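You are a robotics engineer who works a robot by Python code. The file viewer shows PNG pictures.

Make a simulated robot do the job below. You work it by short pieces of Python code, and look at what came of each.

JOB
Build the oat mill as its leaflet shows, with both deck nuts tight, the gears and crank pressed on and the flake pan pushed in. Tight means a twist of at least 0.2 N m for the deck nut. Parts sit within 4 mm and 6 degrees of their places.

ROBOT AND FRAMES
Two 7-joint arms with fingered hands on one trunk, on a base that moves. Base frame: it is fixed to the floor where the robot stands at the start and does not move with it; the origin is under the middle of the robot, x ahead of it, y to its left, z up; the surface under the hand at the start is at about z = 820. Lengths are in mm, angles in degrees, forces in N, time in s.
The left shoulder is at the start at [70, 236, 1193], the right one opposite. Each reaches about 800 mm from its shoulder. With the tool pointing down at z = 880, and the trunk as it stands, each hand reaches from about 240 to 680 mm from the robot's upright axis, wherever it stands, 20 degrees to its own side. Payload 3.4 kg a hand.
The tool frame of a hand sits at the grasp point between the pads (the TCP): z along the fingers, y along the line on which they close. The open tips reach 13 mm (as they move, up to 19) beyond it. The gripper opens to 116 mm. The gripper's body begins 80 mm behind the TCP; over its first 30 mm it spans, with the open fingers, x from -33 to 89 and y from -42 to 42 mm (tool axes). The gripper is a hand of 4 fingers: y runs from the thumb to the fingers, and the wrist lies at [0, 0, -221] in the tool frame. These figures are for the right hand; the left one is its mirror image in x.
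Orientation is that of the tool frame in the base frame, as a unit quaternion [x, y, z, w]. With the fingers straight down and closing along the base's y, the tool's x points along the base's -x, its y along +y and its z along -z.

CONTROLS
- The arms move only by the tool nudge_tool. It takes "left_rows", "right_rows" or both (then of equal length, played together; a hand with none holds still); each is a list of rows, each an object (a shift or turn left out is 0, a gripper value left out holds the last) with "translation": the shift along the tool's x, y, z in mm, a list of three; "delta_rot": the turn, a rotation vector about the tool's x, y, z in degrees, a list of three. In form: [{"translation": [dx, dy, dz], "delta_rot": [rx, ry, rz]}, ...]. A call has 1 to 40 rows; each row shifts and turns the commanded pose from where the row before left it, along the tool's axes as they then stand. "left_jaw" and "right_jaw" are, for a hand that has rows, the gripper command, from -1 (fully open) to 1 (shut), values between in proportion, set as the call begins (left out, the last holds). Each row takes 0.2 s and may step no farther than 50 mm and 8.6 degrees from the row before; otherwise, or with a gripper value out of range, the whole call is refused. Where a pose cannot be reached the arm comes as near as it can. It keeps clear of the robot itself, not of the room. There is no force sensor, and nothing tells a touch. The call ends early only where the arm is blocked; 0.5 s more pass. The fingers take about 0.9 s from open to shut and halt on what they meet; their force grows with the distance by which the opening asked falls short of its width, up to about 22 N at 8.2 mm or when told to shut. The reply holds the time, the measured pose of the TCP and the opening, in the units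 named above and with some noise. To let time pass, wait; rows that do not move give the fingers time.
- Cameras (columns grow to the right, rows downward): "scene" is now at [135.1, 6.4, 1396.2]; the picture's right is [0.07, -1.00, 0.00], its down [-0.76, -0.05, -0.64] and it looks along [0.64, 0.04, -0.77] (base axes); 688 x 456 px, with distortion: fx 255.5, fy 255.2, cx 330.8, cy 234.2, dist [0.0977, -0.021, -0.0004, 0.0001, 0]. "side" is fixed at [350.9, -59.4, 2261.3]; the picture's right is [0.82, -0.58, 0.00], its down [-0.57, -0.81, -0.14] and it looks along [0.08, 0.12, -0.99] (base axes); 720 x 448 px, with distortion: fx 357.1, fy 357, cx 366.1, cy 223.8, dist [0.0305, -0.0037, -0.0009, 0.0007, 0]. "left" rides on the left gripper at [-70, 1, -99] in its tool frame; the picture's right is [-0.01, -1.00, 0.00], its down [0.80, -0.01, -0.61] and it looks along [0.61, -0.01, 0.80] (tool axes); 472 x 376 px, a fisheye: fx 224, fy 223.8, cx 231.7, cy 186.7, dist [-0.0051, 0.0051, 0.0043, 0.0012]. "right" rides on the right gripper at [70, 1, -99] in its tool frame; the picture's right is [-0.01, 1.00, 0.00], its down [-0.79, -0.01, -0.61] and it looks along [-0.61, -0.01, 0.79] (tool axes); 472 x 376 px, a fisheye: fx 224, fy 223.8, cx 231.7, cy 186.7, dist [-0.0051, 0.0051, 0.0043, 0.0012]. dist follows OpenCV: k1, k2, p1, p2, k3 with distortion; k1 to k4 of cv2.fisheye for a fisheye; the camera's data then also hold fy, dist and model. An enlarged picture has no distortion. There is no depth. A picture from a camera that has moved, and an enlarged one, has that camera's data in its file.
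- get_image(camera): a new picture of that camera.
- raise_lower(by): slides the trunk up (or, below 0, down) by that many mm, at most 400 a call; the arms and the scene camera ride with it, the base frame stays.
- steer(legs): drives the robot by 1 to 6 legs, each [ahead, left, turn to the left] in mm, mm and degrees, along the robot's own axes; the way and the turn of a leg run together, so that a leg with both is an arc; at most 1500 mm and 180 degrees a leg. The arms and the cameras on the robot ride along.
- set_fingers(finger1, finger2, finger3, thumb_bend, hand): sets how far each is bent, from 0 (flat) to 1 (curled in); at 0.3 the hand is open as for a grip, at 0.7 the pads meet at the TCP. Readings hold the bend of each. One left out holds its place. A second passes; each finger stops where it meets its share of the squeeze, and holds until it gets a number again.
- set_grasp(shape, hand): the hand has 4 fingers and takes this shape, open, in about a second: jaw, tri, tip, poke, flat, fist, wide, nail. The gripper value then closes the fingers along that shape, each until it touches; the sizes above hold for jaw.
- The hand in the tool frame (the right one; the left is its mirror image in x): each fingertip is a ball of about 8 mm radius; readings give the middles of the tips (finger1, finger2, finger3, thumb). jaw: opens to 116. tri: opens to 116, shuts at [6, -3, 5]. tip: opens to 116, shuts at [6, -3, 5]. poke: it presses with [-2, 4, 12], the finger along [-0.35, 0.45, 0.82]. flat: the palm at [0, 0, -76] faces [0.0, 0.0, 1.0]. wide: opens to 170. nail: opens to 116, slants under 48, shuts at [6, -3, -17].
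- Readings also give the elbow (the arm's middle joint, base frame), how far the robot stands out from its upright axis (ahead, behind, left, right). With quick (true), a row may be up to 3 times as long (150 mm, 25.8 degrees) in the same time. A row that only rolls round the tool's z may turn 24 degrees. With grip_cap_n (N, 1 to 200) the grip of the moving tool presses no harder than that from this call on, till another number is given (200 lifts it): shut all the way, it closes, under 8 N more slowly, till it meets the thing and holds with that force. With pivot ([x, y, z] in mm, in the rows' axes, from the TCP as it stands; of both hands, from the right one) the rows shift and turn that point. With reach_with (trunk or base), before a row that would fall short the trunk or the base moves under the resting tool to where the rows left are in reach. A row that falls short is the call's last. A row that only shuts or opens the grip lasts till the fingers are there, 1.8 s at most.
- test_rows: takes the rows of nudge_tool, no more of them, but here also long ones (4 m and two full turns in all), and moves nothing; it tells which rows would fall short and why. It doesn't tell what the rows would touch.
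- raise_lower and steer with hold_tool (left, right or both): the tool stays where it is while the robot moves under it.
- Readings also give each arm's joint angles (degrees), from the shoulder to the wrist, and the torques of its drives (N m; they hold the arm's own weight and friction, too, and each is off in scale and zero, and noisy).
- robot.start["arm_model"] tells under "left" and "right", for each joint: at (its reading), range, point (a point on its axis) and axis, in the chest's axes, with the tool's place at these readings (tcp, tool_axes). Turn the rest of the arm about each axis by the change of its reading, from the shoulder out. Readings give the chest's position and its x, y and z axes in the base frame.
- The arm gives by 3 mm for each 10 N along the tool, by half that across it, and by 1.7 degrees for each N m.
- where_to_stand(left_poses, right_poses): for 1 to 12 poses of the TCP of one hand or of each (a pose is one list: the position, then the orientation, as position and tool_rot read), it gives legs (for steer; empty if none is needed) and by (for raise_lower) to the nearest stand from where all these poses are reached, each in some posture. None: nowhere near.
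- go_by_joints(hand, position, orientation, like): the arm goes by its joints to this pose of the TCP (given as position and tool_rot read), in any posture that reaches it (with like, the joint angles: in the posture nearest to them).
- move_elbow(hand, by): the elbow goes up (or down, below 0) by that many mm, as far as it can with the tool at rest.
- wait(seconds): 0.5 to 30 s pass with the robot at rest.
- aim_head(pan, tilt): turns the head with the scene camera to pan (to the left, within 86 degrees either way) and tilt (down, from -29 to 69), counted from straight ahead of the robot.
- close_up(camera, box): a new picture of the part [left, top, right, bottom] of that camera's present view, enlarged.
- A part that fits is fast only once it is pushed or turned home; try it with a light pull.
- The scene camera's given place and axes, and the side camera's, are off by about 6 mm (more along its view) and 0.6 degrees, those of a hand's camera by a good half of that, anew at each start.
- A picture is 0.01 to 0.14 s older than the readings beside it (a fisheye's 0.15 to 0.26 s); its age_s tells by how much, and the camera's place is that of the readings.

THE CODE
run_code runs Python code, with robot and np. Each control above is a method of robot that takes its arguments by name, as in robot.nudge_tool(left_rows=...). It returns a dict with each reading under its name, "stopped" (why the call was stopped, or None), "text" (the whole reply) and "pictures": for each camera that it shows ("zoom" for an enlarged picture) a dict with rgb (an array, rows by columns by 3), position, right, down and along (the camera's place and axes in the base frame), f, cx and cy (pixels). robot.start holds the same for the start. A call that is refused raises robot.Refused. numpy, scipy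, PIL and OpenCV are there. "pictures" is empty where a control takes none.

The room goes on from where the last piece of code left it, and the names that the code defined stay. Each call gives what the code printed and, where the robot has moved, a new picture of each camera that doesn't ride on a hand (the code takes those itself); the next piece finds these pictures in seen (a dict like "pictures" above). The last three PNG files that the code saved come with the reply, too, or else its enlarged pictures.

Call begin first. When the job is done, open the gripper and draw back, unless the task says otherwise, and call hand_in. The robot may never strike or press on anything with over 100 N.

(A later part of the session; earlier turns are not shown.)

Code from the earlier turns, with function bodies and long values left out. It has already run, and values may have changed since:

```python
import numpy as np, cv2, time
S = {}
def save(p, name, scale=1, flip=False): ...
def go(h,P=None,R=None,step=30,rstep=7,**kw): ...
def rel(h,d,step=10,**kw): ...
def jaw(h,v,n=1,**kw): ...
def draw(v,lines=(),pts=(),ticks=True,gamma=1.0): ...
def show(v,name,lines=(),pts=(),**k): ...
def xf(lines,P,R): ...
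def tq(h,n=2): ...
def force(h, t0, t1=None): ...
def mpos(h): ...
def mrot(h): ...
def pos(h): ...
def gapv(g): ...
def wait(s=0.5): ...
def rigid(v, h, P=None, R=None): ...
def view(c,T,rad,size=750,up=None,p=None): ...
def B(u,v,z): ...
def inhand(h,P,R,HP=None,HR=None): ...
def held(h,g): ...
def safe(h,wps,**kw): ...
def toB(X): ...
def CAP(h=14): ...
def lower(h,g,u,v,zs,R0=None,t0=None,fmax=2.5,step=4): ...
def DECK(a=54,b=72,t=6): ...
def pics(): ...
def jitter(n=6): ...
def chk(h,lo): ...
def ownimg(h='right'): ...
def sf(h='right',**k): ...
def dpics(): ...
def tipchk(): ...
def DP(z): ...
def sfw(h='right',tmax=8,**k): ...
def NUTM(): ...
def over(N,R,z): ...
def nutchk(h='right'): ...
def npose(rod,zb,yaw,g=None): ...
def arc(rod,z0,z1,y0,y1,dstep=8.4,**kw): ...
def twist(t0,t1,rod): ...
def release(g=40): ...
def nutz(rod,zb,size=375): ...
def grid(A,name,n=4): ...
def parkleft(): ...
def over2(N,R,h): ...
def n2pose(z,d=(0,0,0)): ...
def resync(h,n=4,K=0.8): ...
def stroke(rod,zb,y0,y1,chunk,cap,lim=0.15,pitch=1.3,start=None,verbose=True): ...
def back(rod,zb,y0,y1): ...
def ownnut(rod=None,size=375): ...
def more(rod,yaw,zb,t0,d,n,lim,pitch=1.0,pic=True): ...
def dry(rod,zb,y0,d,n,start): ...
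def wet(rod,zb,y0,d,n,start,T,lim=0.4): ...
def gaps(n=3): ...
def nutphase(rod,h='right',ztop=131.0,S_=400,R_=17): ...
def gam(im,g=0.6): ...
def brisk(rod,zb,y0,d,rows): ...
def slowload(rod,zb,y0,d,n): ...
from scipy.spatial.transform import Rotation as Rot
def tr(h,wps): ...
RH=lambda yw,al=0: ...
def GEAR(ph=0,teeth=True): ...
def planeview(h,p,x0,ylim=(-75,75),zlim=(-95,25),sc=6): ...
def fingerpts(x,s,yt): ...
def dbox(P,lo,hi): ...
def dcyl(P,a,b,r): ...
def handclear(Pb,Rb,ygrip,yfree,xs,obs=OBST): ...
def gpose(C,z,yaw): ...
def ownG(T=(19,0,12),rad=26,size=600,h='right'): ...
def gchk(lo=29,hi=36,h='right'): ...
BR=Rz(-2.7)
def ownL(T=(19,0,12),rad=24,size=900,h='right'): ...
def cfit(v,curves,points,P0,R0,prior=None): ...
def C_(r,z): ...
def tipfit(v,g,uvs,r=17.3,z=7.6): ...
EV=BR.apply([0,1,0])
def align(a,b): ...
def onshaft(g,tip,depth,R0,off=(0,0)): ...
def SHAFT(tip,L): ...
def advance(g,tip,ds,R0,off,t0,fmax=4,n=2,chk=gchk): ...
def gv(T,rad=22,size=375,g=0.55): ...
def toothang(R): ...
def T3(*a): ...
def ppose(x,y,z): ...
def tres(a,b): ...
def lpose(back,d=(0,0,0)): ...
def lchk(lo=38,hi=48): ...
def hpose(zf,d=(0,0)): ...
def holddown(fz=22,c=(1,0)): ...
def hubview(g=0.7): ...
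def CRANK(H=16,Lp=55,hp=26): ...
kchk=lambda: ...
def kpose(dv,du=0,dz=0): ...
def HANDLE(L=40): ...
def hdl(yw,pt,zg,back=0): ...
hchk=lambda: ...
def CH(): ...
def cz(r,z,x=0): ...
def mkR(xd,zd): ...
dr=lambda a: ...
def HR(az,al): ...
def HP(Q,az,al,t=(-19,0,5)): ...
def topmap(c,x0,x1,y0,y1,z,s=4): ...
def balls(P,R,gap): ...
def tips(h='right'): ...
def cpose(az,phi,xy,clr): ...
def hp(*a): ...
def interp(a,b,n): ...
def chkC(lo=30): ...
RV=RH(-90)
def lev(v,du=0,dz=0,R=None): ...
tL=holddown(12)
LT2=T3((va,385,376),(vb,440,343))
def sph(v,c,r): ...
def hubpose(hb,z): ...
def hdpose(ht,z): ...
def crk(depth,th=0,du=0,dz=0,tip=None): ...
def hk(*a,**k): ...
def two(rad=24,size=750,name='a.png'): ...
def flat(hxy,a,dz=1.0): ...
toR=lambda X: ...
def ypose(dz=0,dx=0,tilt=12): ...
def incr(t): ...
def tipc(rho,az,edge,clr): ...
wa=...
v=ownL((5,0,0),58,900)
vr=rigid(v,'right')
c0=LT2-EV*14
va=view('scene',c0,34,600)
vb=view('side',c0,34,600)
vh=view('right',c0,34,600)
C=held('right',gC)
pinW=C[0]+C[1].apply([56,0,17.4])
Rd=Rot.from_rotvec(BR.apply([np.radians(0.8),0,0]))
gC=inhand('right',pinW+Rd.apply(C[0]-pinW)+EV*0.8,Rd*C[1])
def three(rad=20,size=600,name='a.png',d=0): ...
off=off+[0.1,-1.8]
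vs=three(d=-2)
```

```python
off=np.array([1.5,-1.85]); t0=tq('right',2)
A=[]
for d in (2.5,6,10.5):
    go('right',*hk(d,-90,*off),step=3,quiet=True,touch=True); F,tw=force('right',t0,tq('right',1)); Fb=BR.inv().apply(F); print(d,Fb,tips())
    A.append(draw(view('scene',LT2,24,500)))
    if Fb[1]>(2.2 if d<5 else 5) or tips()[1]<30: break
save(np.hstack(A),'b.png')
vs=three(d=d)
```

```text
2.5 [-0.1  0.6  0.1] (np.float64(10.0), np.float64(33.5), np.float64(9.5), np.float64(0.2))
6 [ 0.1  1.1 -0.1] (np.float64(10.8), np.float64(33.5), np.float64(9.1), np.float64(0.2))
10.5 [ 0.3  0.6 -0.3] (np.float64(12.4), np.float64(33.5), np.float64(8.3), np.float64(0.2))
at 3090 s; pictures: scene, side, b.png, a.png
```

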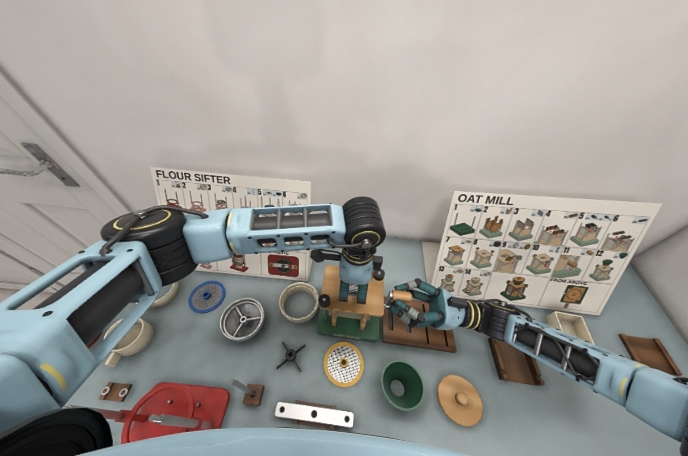

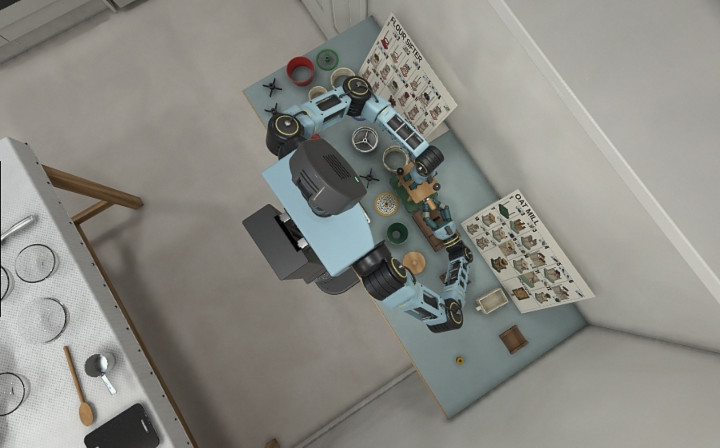

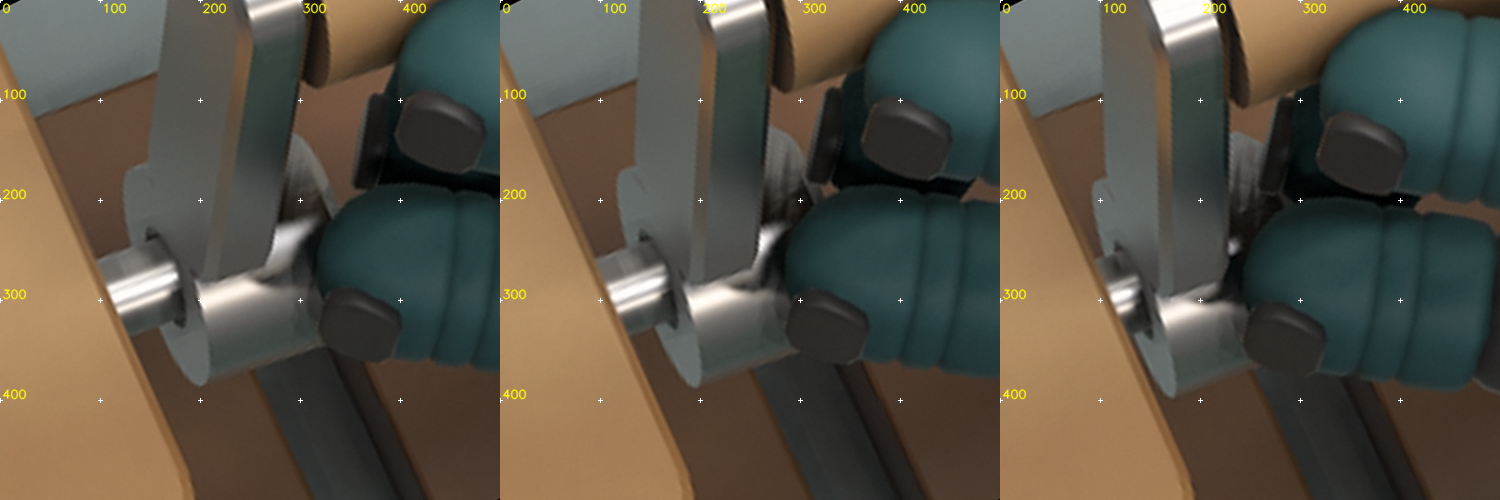

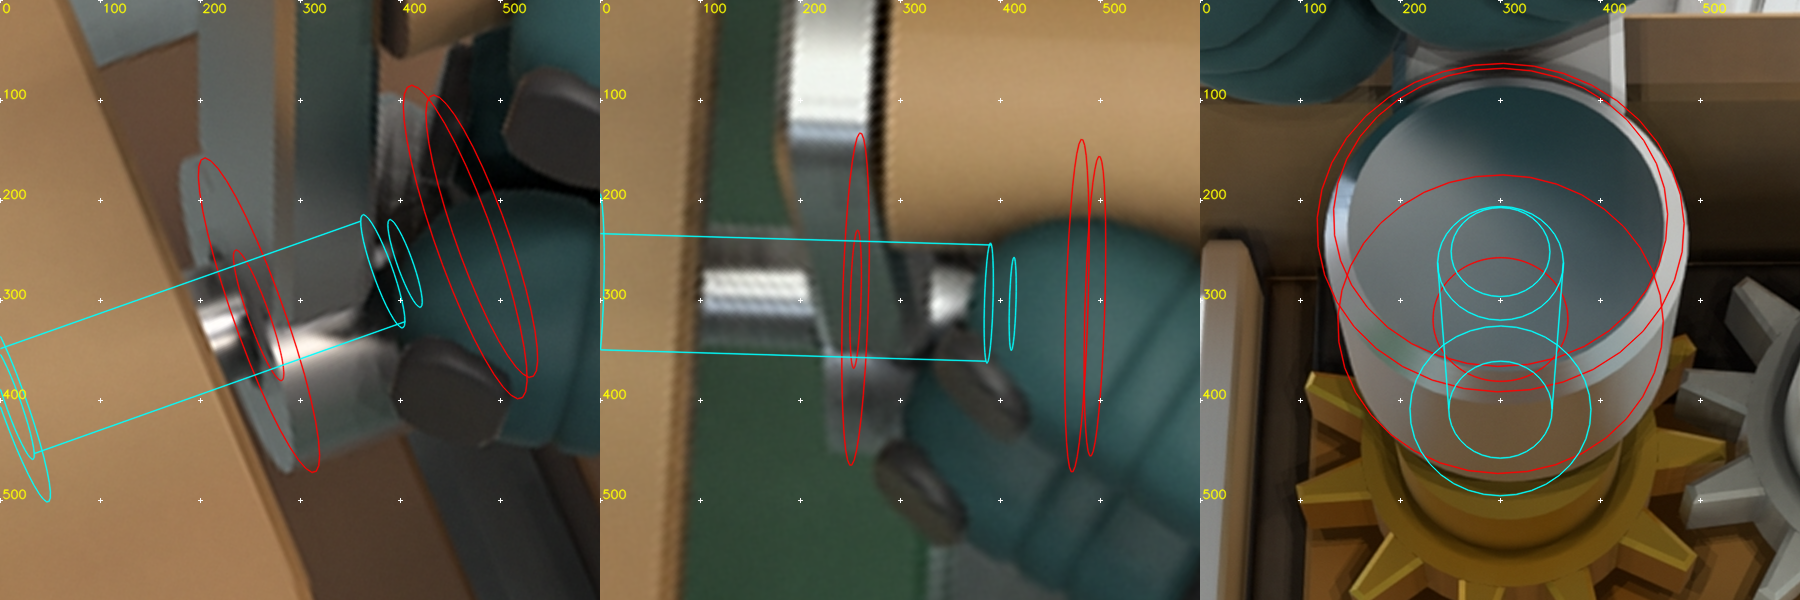

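```python
A=[]
for d in (12,13.5,15,16.5,18,19.5):
    go('right',*hk(d,-90,*off),step=3,quiet=True,touch=True); F,tw=force('right',t0,tq('right',1)); Fb=BR.inv().apply(F); print(d,Fb,tips(),BR.inv().apply(mpos('right')-pos('right')))
    A.append(draw(view('side',LT2+EV*15,20,300)))
    if Fb[1]>6 or tips()[1]<30: break
save(np.hstack(A),'b.png')
vs=three(d=13.4,rad=30)
```

```text
12 [ 0.2  2.  -2.2] (np.float64(7.5), np.float64(25.0), np.float64(4.2), np.float64(-0.1)) [ 1.2 -0.4  0.6]
at 3091 s; pictures: scene, side, b.png, a.png
```

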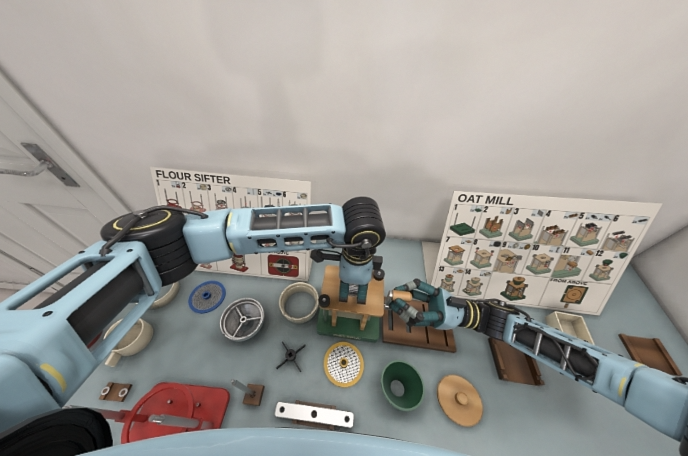

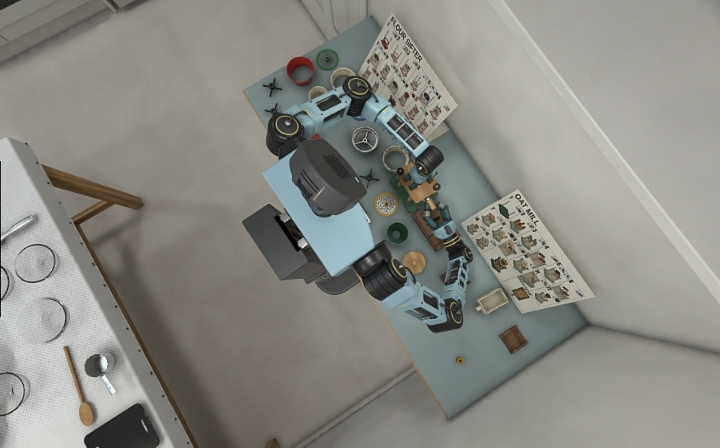

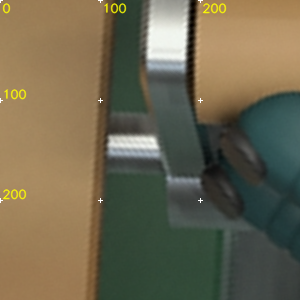

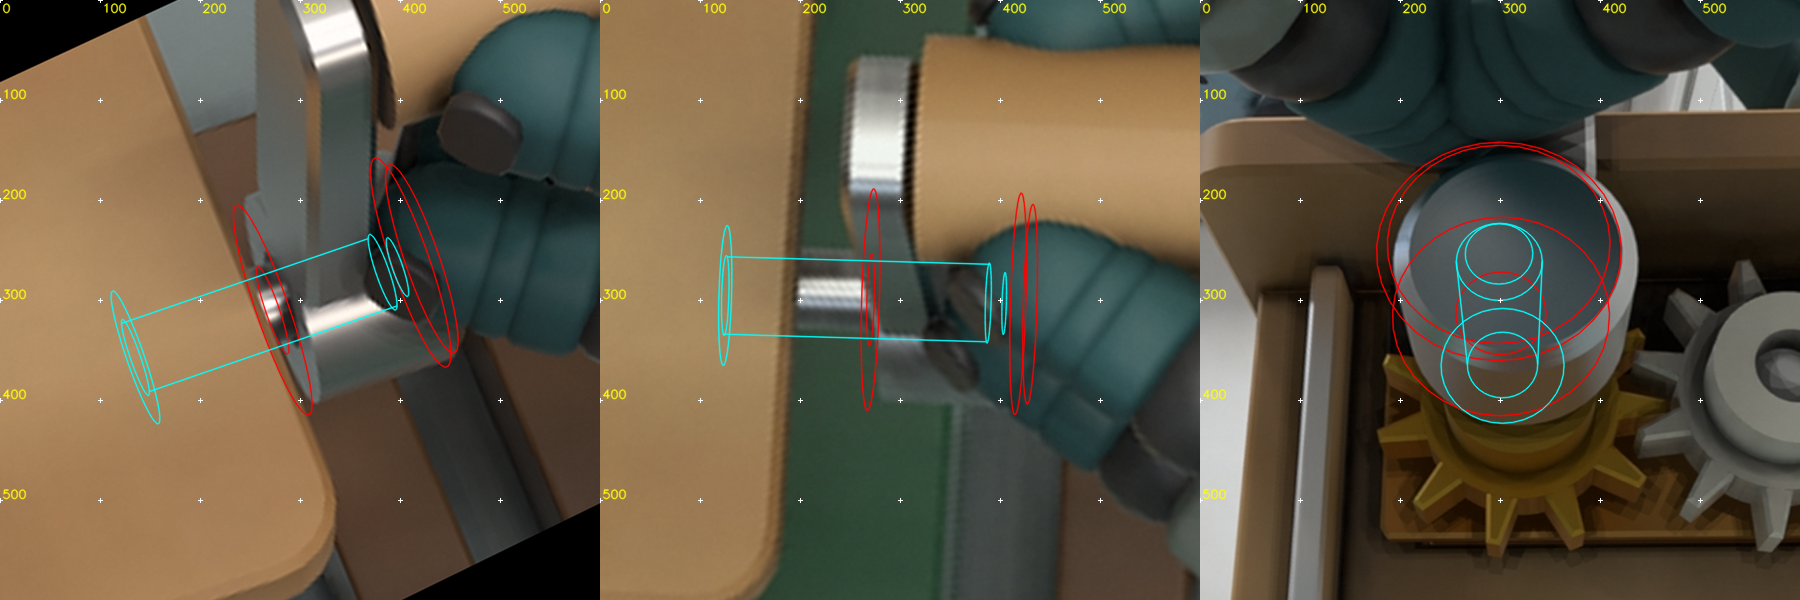

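```python
jaw('right',gapv(27),touch=True,quiet=True,grip_cap_n=200); wait(.8); print(tips(),BR.inv().apply(force('right',t0,tq('right',1))[0]))
C=crk(12,-90); c0=C[0]+[0,0,25]
vs=[view(c,c0,48,600) for c in('scene','side','right')]
show(vs,'a.png',[xf(CH(),*C)])
```

```text
(np.float64(42.8), np.float64(44.3), np.float64(0.1), np.float64(0.2)) [ 0.   1.2 -0.4]
at 3094 s; pictures: scene, side, a.png
```

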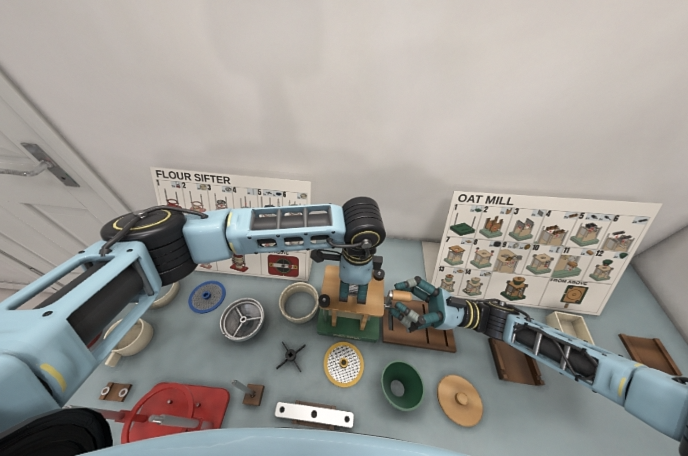

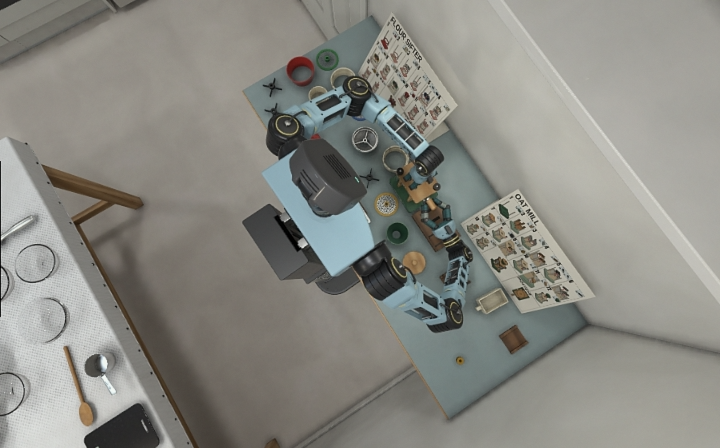

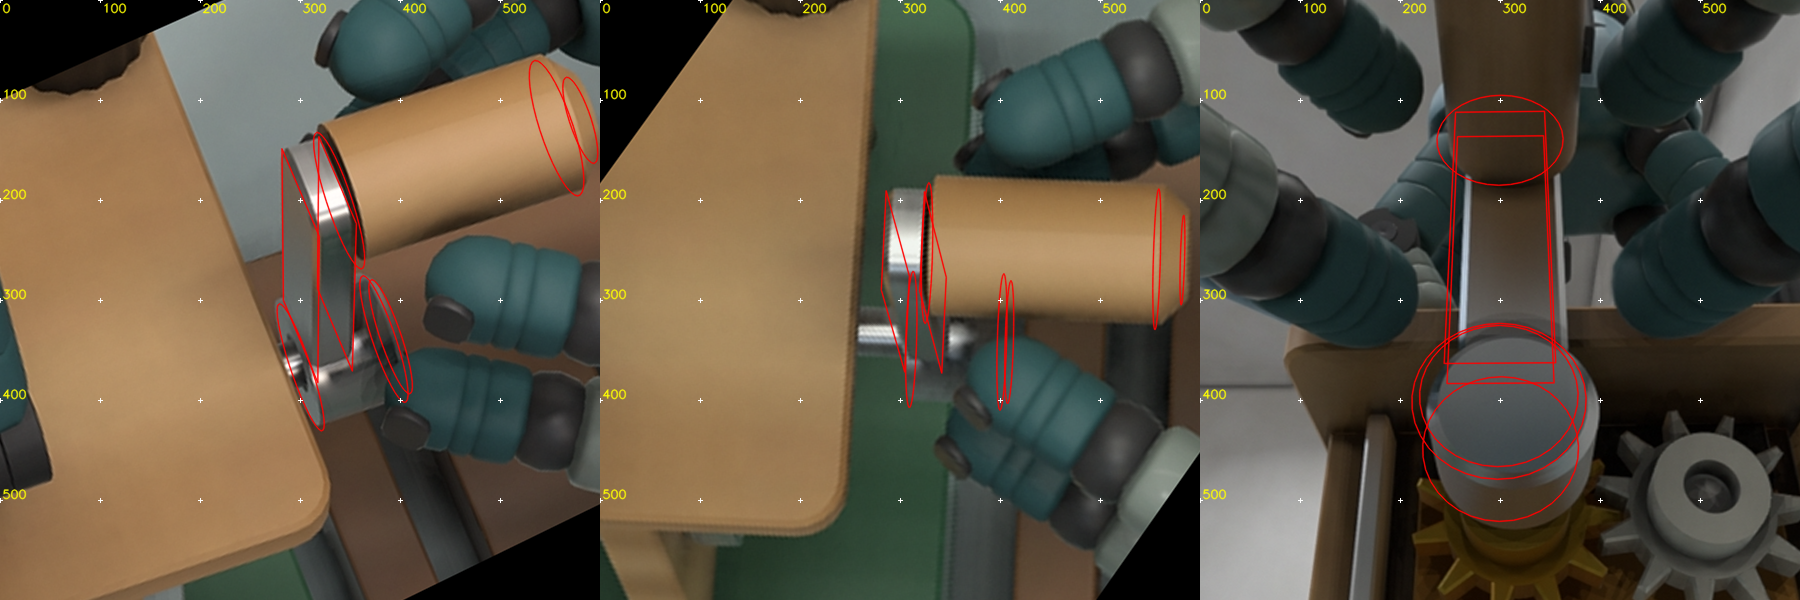

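```python
A=[]
for th0,th1 in ((-90,-150),(-150,-210),(-210,-270)):
    w=[hk(12+(-t-90)/180*0.8,t,off[0]-0.7*(-t-90)/180,off[1]*(1-(-t-90)/180*0.7)) for t in np.linspace(th0,th1,7)[1:]]
    safe('right',w,step=6,rstep=5.5,quiet=True,touch=True)
    C=crk(12,th1); A.append(draw(view('scene',LT2+EV*0,70,500),[xf(CH(),*C)])); print(th1,S['right_joint angles'],tips())
save(np.hstack(A),'a.png')
show([view(c,LT2+[0,0,-20],52,700) for c in('right','side')],'b.png',[xf(CH(),*C)])
```

```text
-150 [33.0, 53.6, -82.1, 76.5, 6.2, 63.5, 6.1] (np.float64(42.8), np.float64(44.3), np.float64(0.1), np.float64(0.2))
-210 [43.2, 52.6, -97.3, 74.8, 10.1, 58.7, 63.0] (np.float64(42.8), np.float64(44.3), np.float64(0.1), np.float64(0.2))
-270 [51.2, 50.4, -111.3, 73.7, 11.7, 61.5, 120.3] (np.float64(42.8), np.float64(44.3), np.float64(0.1), np.float64(0.2))
at 3103 s; pictures: scene, side, a.png, b.png
```

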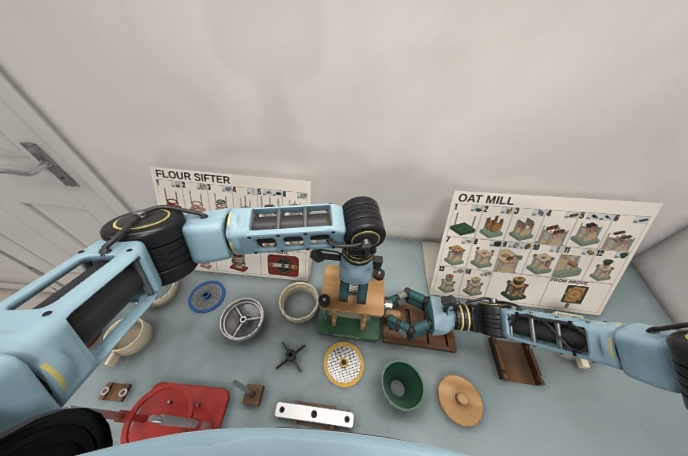

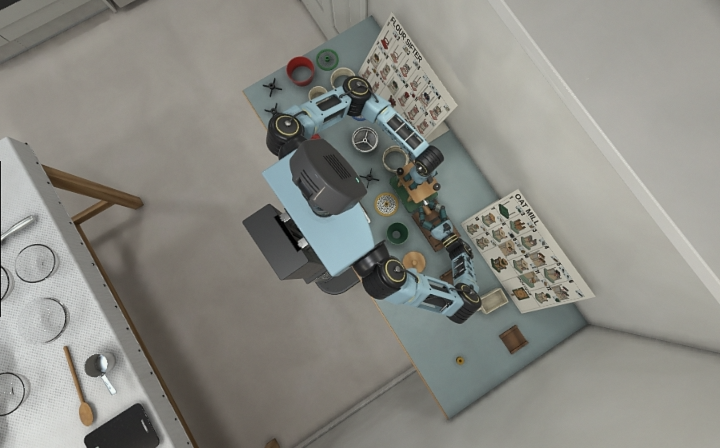

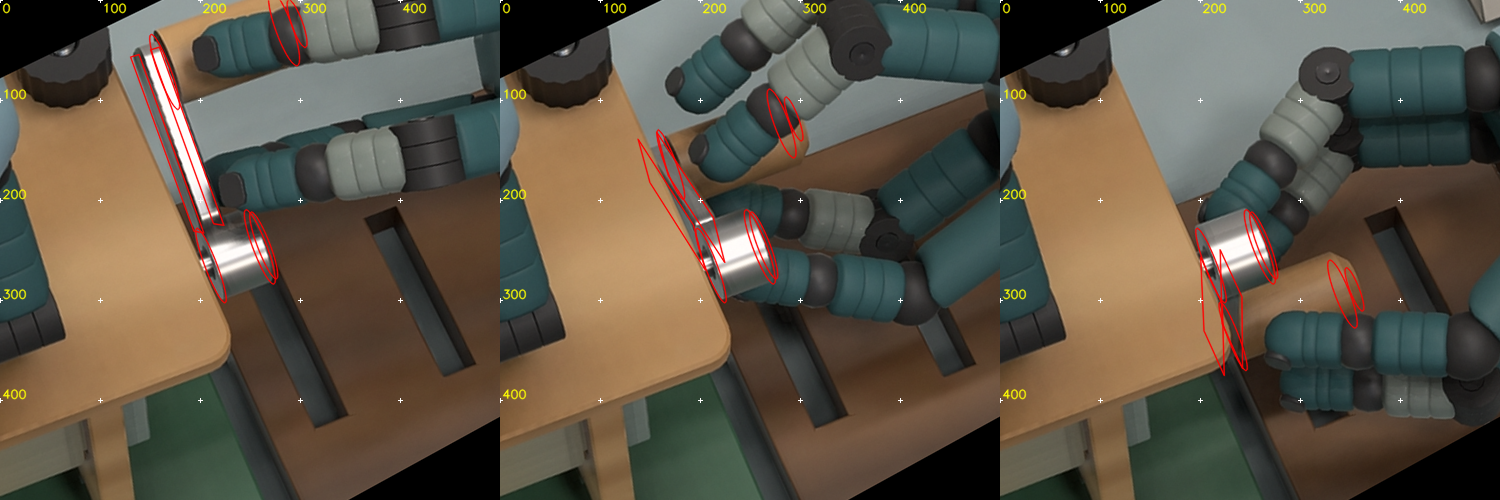

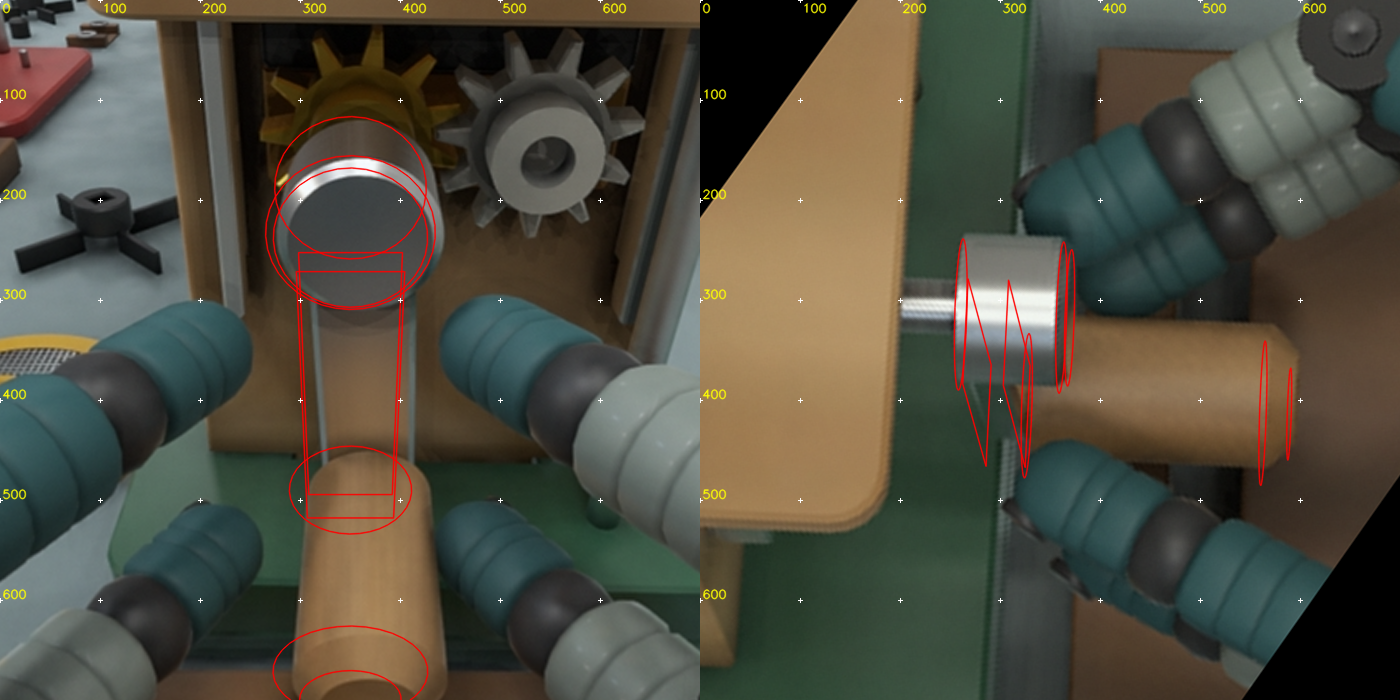

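```python
jaw('right',gapv(44),touch=True,quiet=True); wait(.5)
go('right',pos('right')-EV*45,None,step=8,quiet=True,touch=True)
def cappose(v,du=0,dz=0): return B(-16.6+du,v,88+dz)-RV.apply([-19,0,13]),RV
safe('right',[cappose(-150),cappose(-112)],step=15,rstep=4,quiet=True)
jaw('right',1,quiet=True,grip_cap_n=200); wait(1.0); print(tips())
print('left',force('left',tL,tq('left',2)),toB(pos('left')),toB(mpos('left')))
for i in range(4):
    F=force('left',tL,tq('left',2))[0]; print(F)
    if F[2]<-24: break
    rel('left',[0,0,-2],touch=True,quiet=True)
resync('right',n=2); go('right',*cappose(-100),step=5,quiet=True,touch=True); wait(.5)
C=crk(12,90)
vs=[view(c,LT2-EV*4,30,600) for c in('scene','side','right')]
show(vs,'a.png',[xf(CH()[:3],*C)])
```

```text
(np.float64(10.2), np.float64(8.8), np.float64(1.5), np.float64(2.0))
left (array([  0.2,  -0.8, -13.2]), -0.03) [  1.3   0.5 131.4] [  0.2   1.4 130.5]
[  0.3  -0.9 -12.9]
[  0.1  -0.6 -18.3]
[ -0.4  -1.3 -23.3]
[ -0.1  -1.5 -25.7]
at 3121 s; pictures: scene, side, a.png
```

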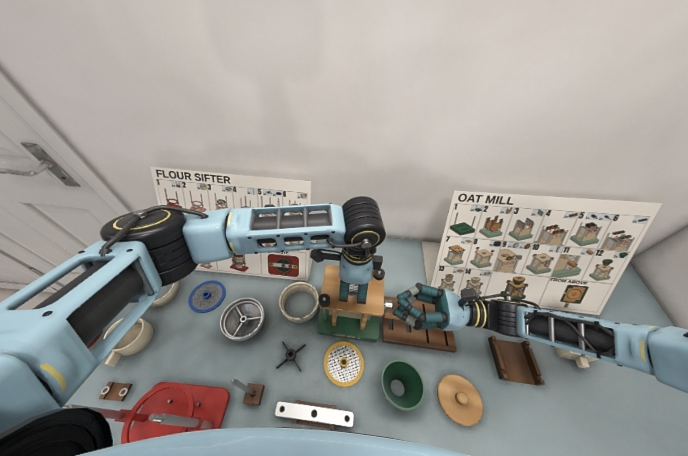

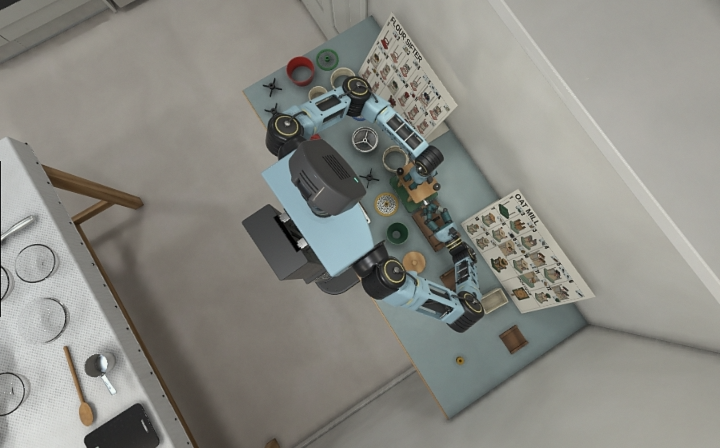

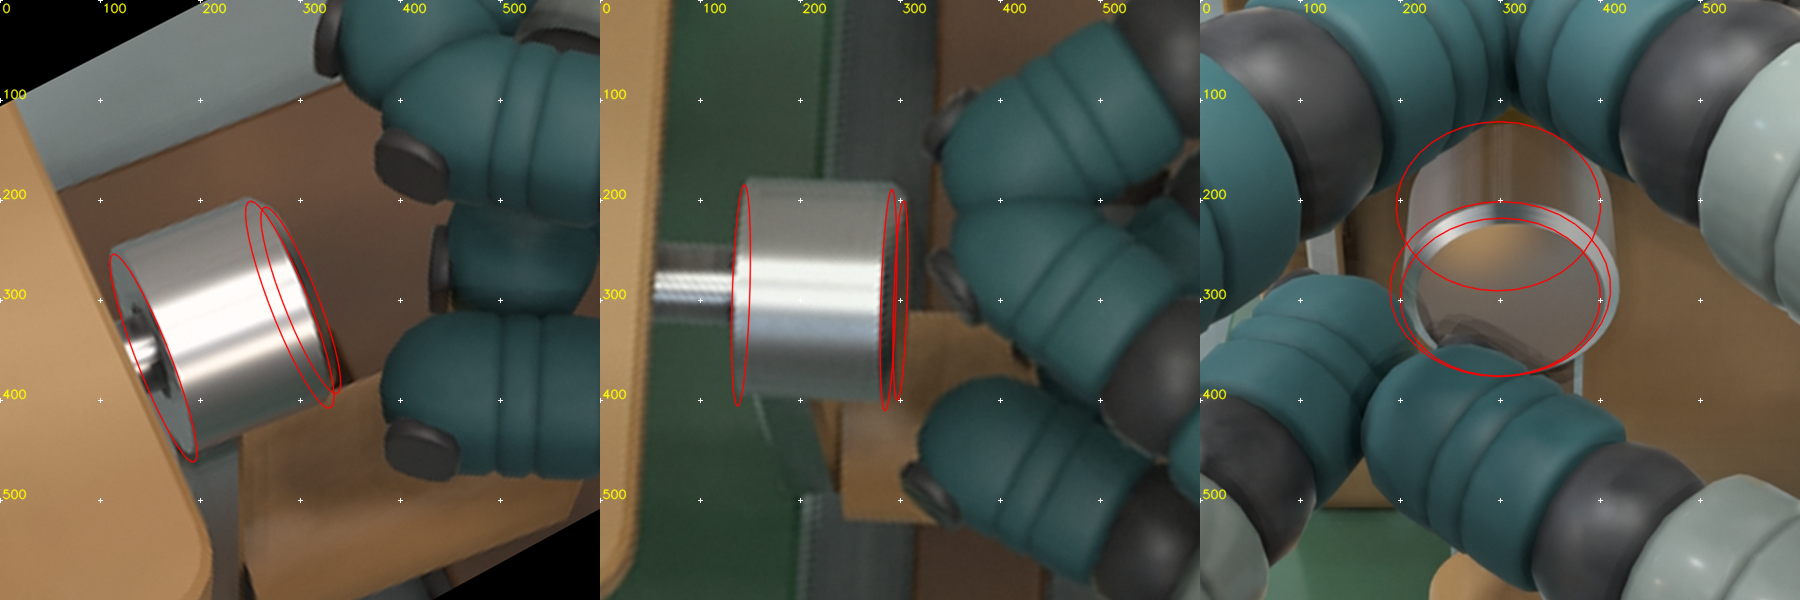

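```python
go('right',*cappose(-106),step=5,quiet=True,touch=True)
jaw('right',gapv(14),quiet=True,touch=True); wait(.8); jaw('right',gapv(1.5),quiet=True,touch=True); wait(1.0); print(gapv(1.5),tips(),S['right_fingertips'])
go('right',*cappose(-99,0.3,0.5),step=5,quiet=True,touch=True); wait(.5)
vs=[view(c,LT2-EV*4,30,600) for c in('scene','side','right')]
show(vs,'a.png',[xf(CH()[:3],*C)])
```

```text
0.9741379310344828 (np.float64(8.4), np.float64(15.8), np.float64(0.3), np.float64(0.6)) [[18.6, 4.5, 5.1], [-19.2, 8.5, 4.9], [-18.7, -7.3, 5.9], [18.5, -3.9, 4.5]]
at 3127 s; pictures: scene, side, a.png
```

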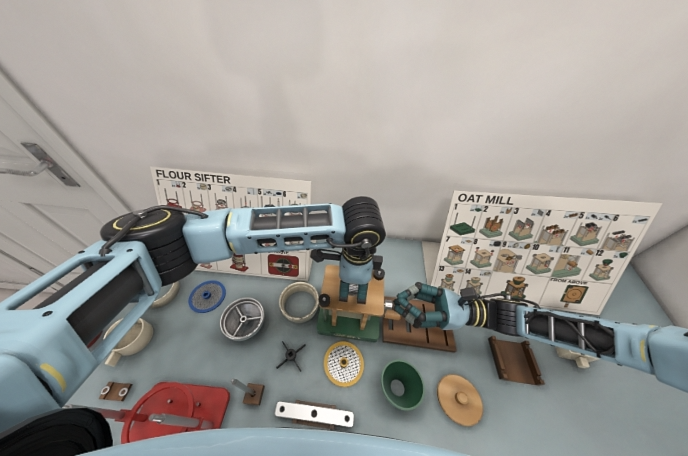

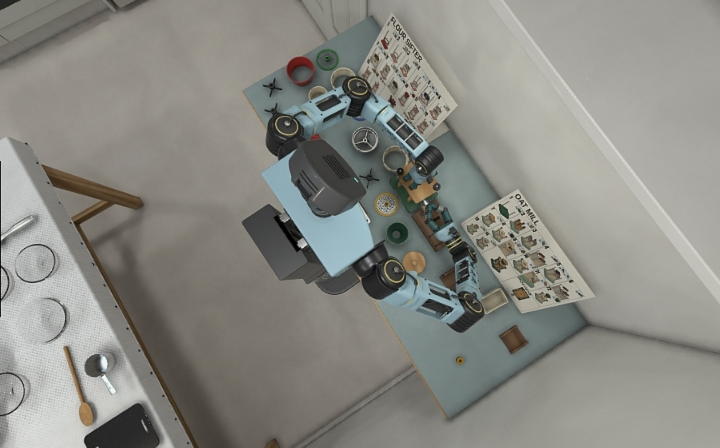

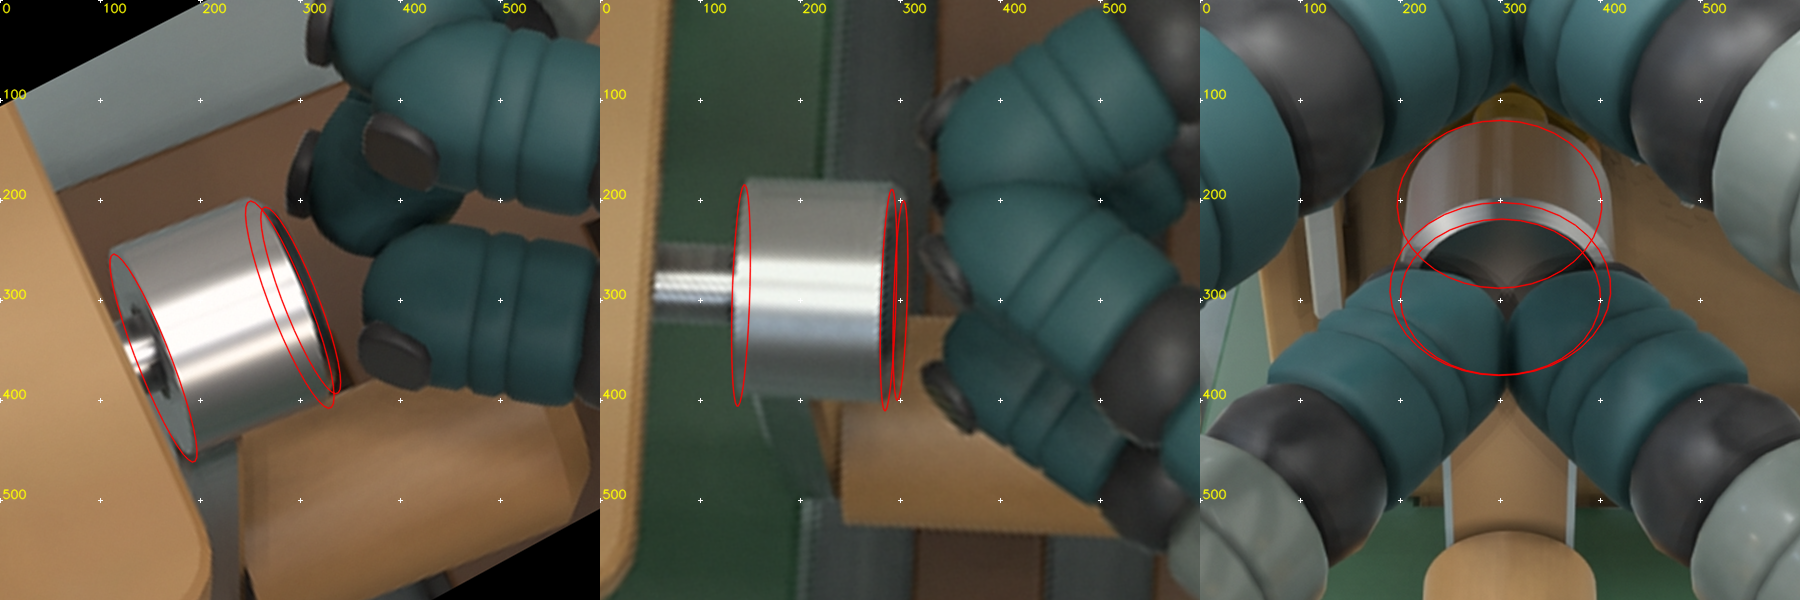

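```python
t0=tq('right',3); A=[]
for v_ in (-95,-93,-91,-89,-87,-85,-83,-81,-79):
    go('right',*cappose(v_,0.3,0.5),step=3,quiet=True,touch=True); F,tw=force('right',t0,tq('right',1)); Fb=BR.inv().apply(F)
    print(v_,Fb,toB(mpos('right')+mrot('right').apply([-19,0,13])),tips())
    A.append(draw(view('side',LT2+EV*8,20,300)))
    if Fb[1]>23: break
while len(A)<10: A.append(A[0]*0)
save(np.vstack([np.hstack(A[:5]),np.hstack(A[5:10])]),'b.png')
vs=[view(c,LT2-EV*4,30,600) for c in('scene','side','right')]
show(vs,'a.png',[xf(CH()[:3],*C)]); print('left',force('left',tL,tq('left',1)))
```

```text
-95 [ 5.6  8.1 -2.2] [-17.1 -96.2  89.8] (np.float64(5.4), np.float64(5.4), np.float64(3.7), np.float64(5.3))
-93 [ 2.5  6.6 -0.1] [-16.9 -95.3  90.3] (np.float64(5.4), np.float64(5.4), np.float64(3.7), np.float64(5.3))
-91 [3.7 6.1 0.3] [-18.6 -94.7  89.3] (np.float64(5.4), np.float64(6.2), np.float64(3.7), np.float64(4.9))
-89 [ 5.4 10.2 -0.2] [-19.7 -93.1  89.1] (np.float64(5.4), np.float64(5.9), np.float64(3.7), np.float64(4.2))
-87 [ 8.6 13.6 -0.9] [-19.3 -91.2  90.3] (np.float64(5.4), np.float64(4.7), np.float64(3.7), np.float64(4.6))
-85 [ 9.8 15.2 -0.5] [-20.2 -91.9  90.9] (np.float64(5.4), np.float64(6.2), np.float64(3.7), np.float64(4.5))
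-83 [ 9.8 16.6 -0. ] [-20.1 -90.2  89. ] (np.float64(5.4), np.float64(5.8), np.float64(3.7), np.float64(3.8))
-81 [10.7 18.4 -0. ] [-21.1 -89.1  90.9] (np.float64(5.4), np.float64(6.4), np.float64(3.7), np.float64(3.5))
-79 [13.4 21.6 -0.8] [-21.2 -88.3  90. ] (np.float64(5.4), np.float64(4.5), np.float64(3.7), np.float64(2.6))
left (array([  1.2,  -2. , -24.7]), 0.05)
at 3145 s; pictures: scene, side, b.png, a.png
```

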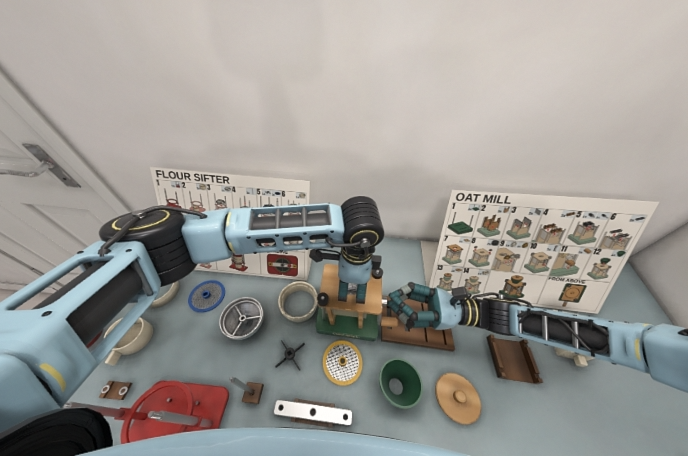

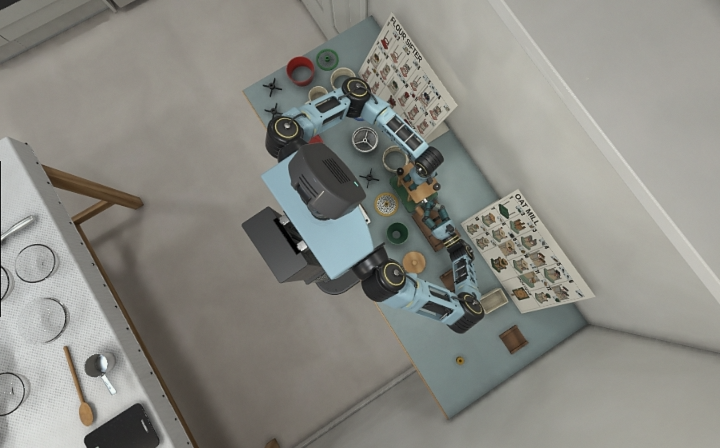

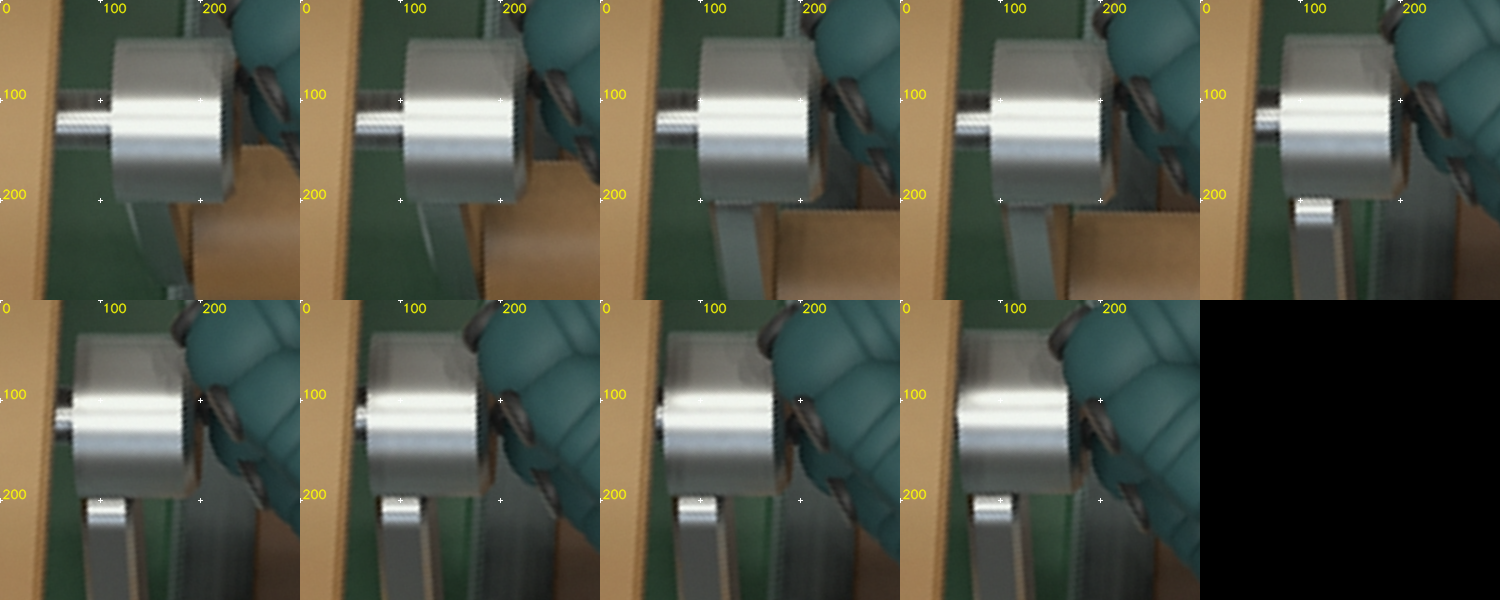

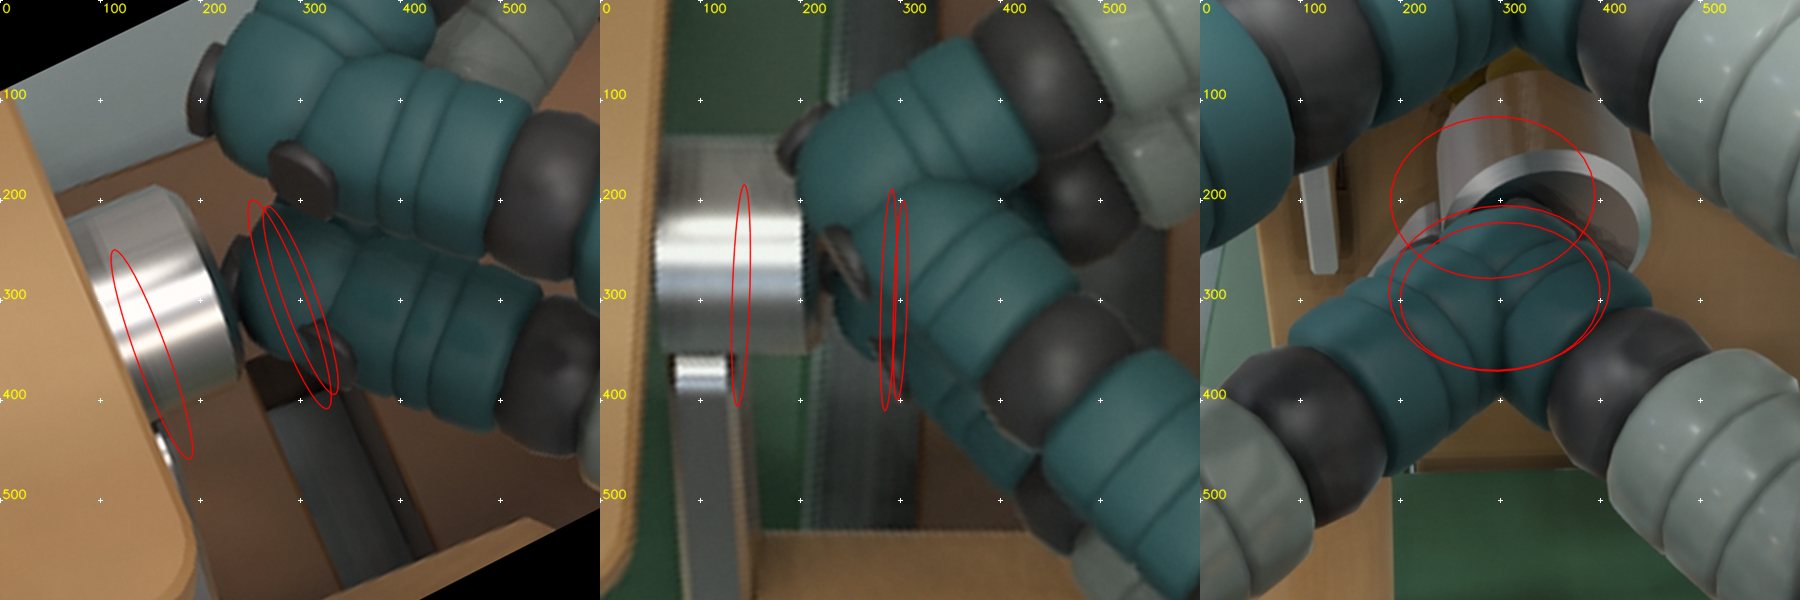

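```python
A=[]
for v_ in (-84,-89,-94,-100,-115):
    go('right',*cappose(v_,0.3,0.5),step=3,quiet=True,touch=True); F,tw=force('right',t0,tq('right',1)); print(v_,BR.inv().apply(F))
    A.append(draw(view('side',LT2+EV*8,20,300)))
save(np.hstack(A),'b.png')
jaw('right',gapv(80),quiet=True)
go('right',*lev(-150,0,8),step=12,quiet=True); wait(1.0)
vs=[view('right',B(-5,-70,65),62,900),view('scene',B(-10,-30,90),100,900)]
show(vs,'a.png')
```

```text
-84 [ 7.5 12.  -0.1]
-89 [ 7.2  9.4 -0.3]
-94 [-0.2 -0.5 -0. ]
-100 [ 0.1 -0.2  0.1]
-115 [-0.  -1.1 -0.2]
at 3160 s; pictures: scene, side, b.png, a.png
```

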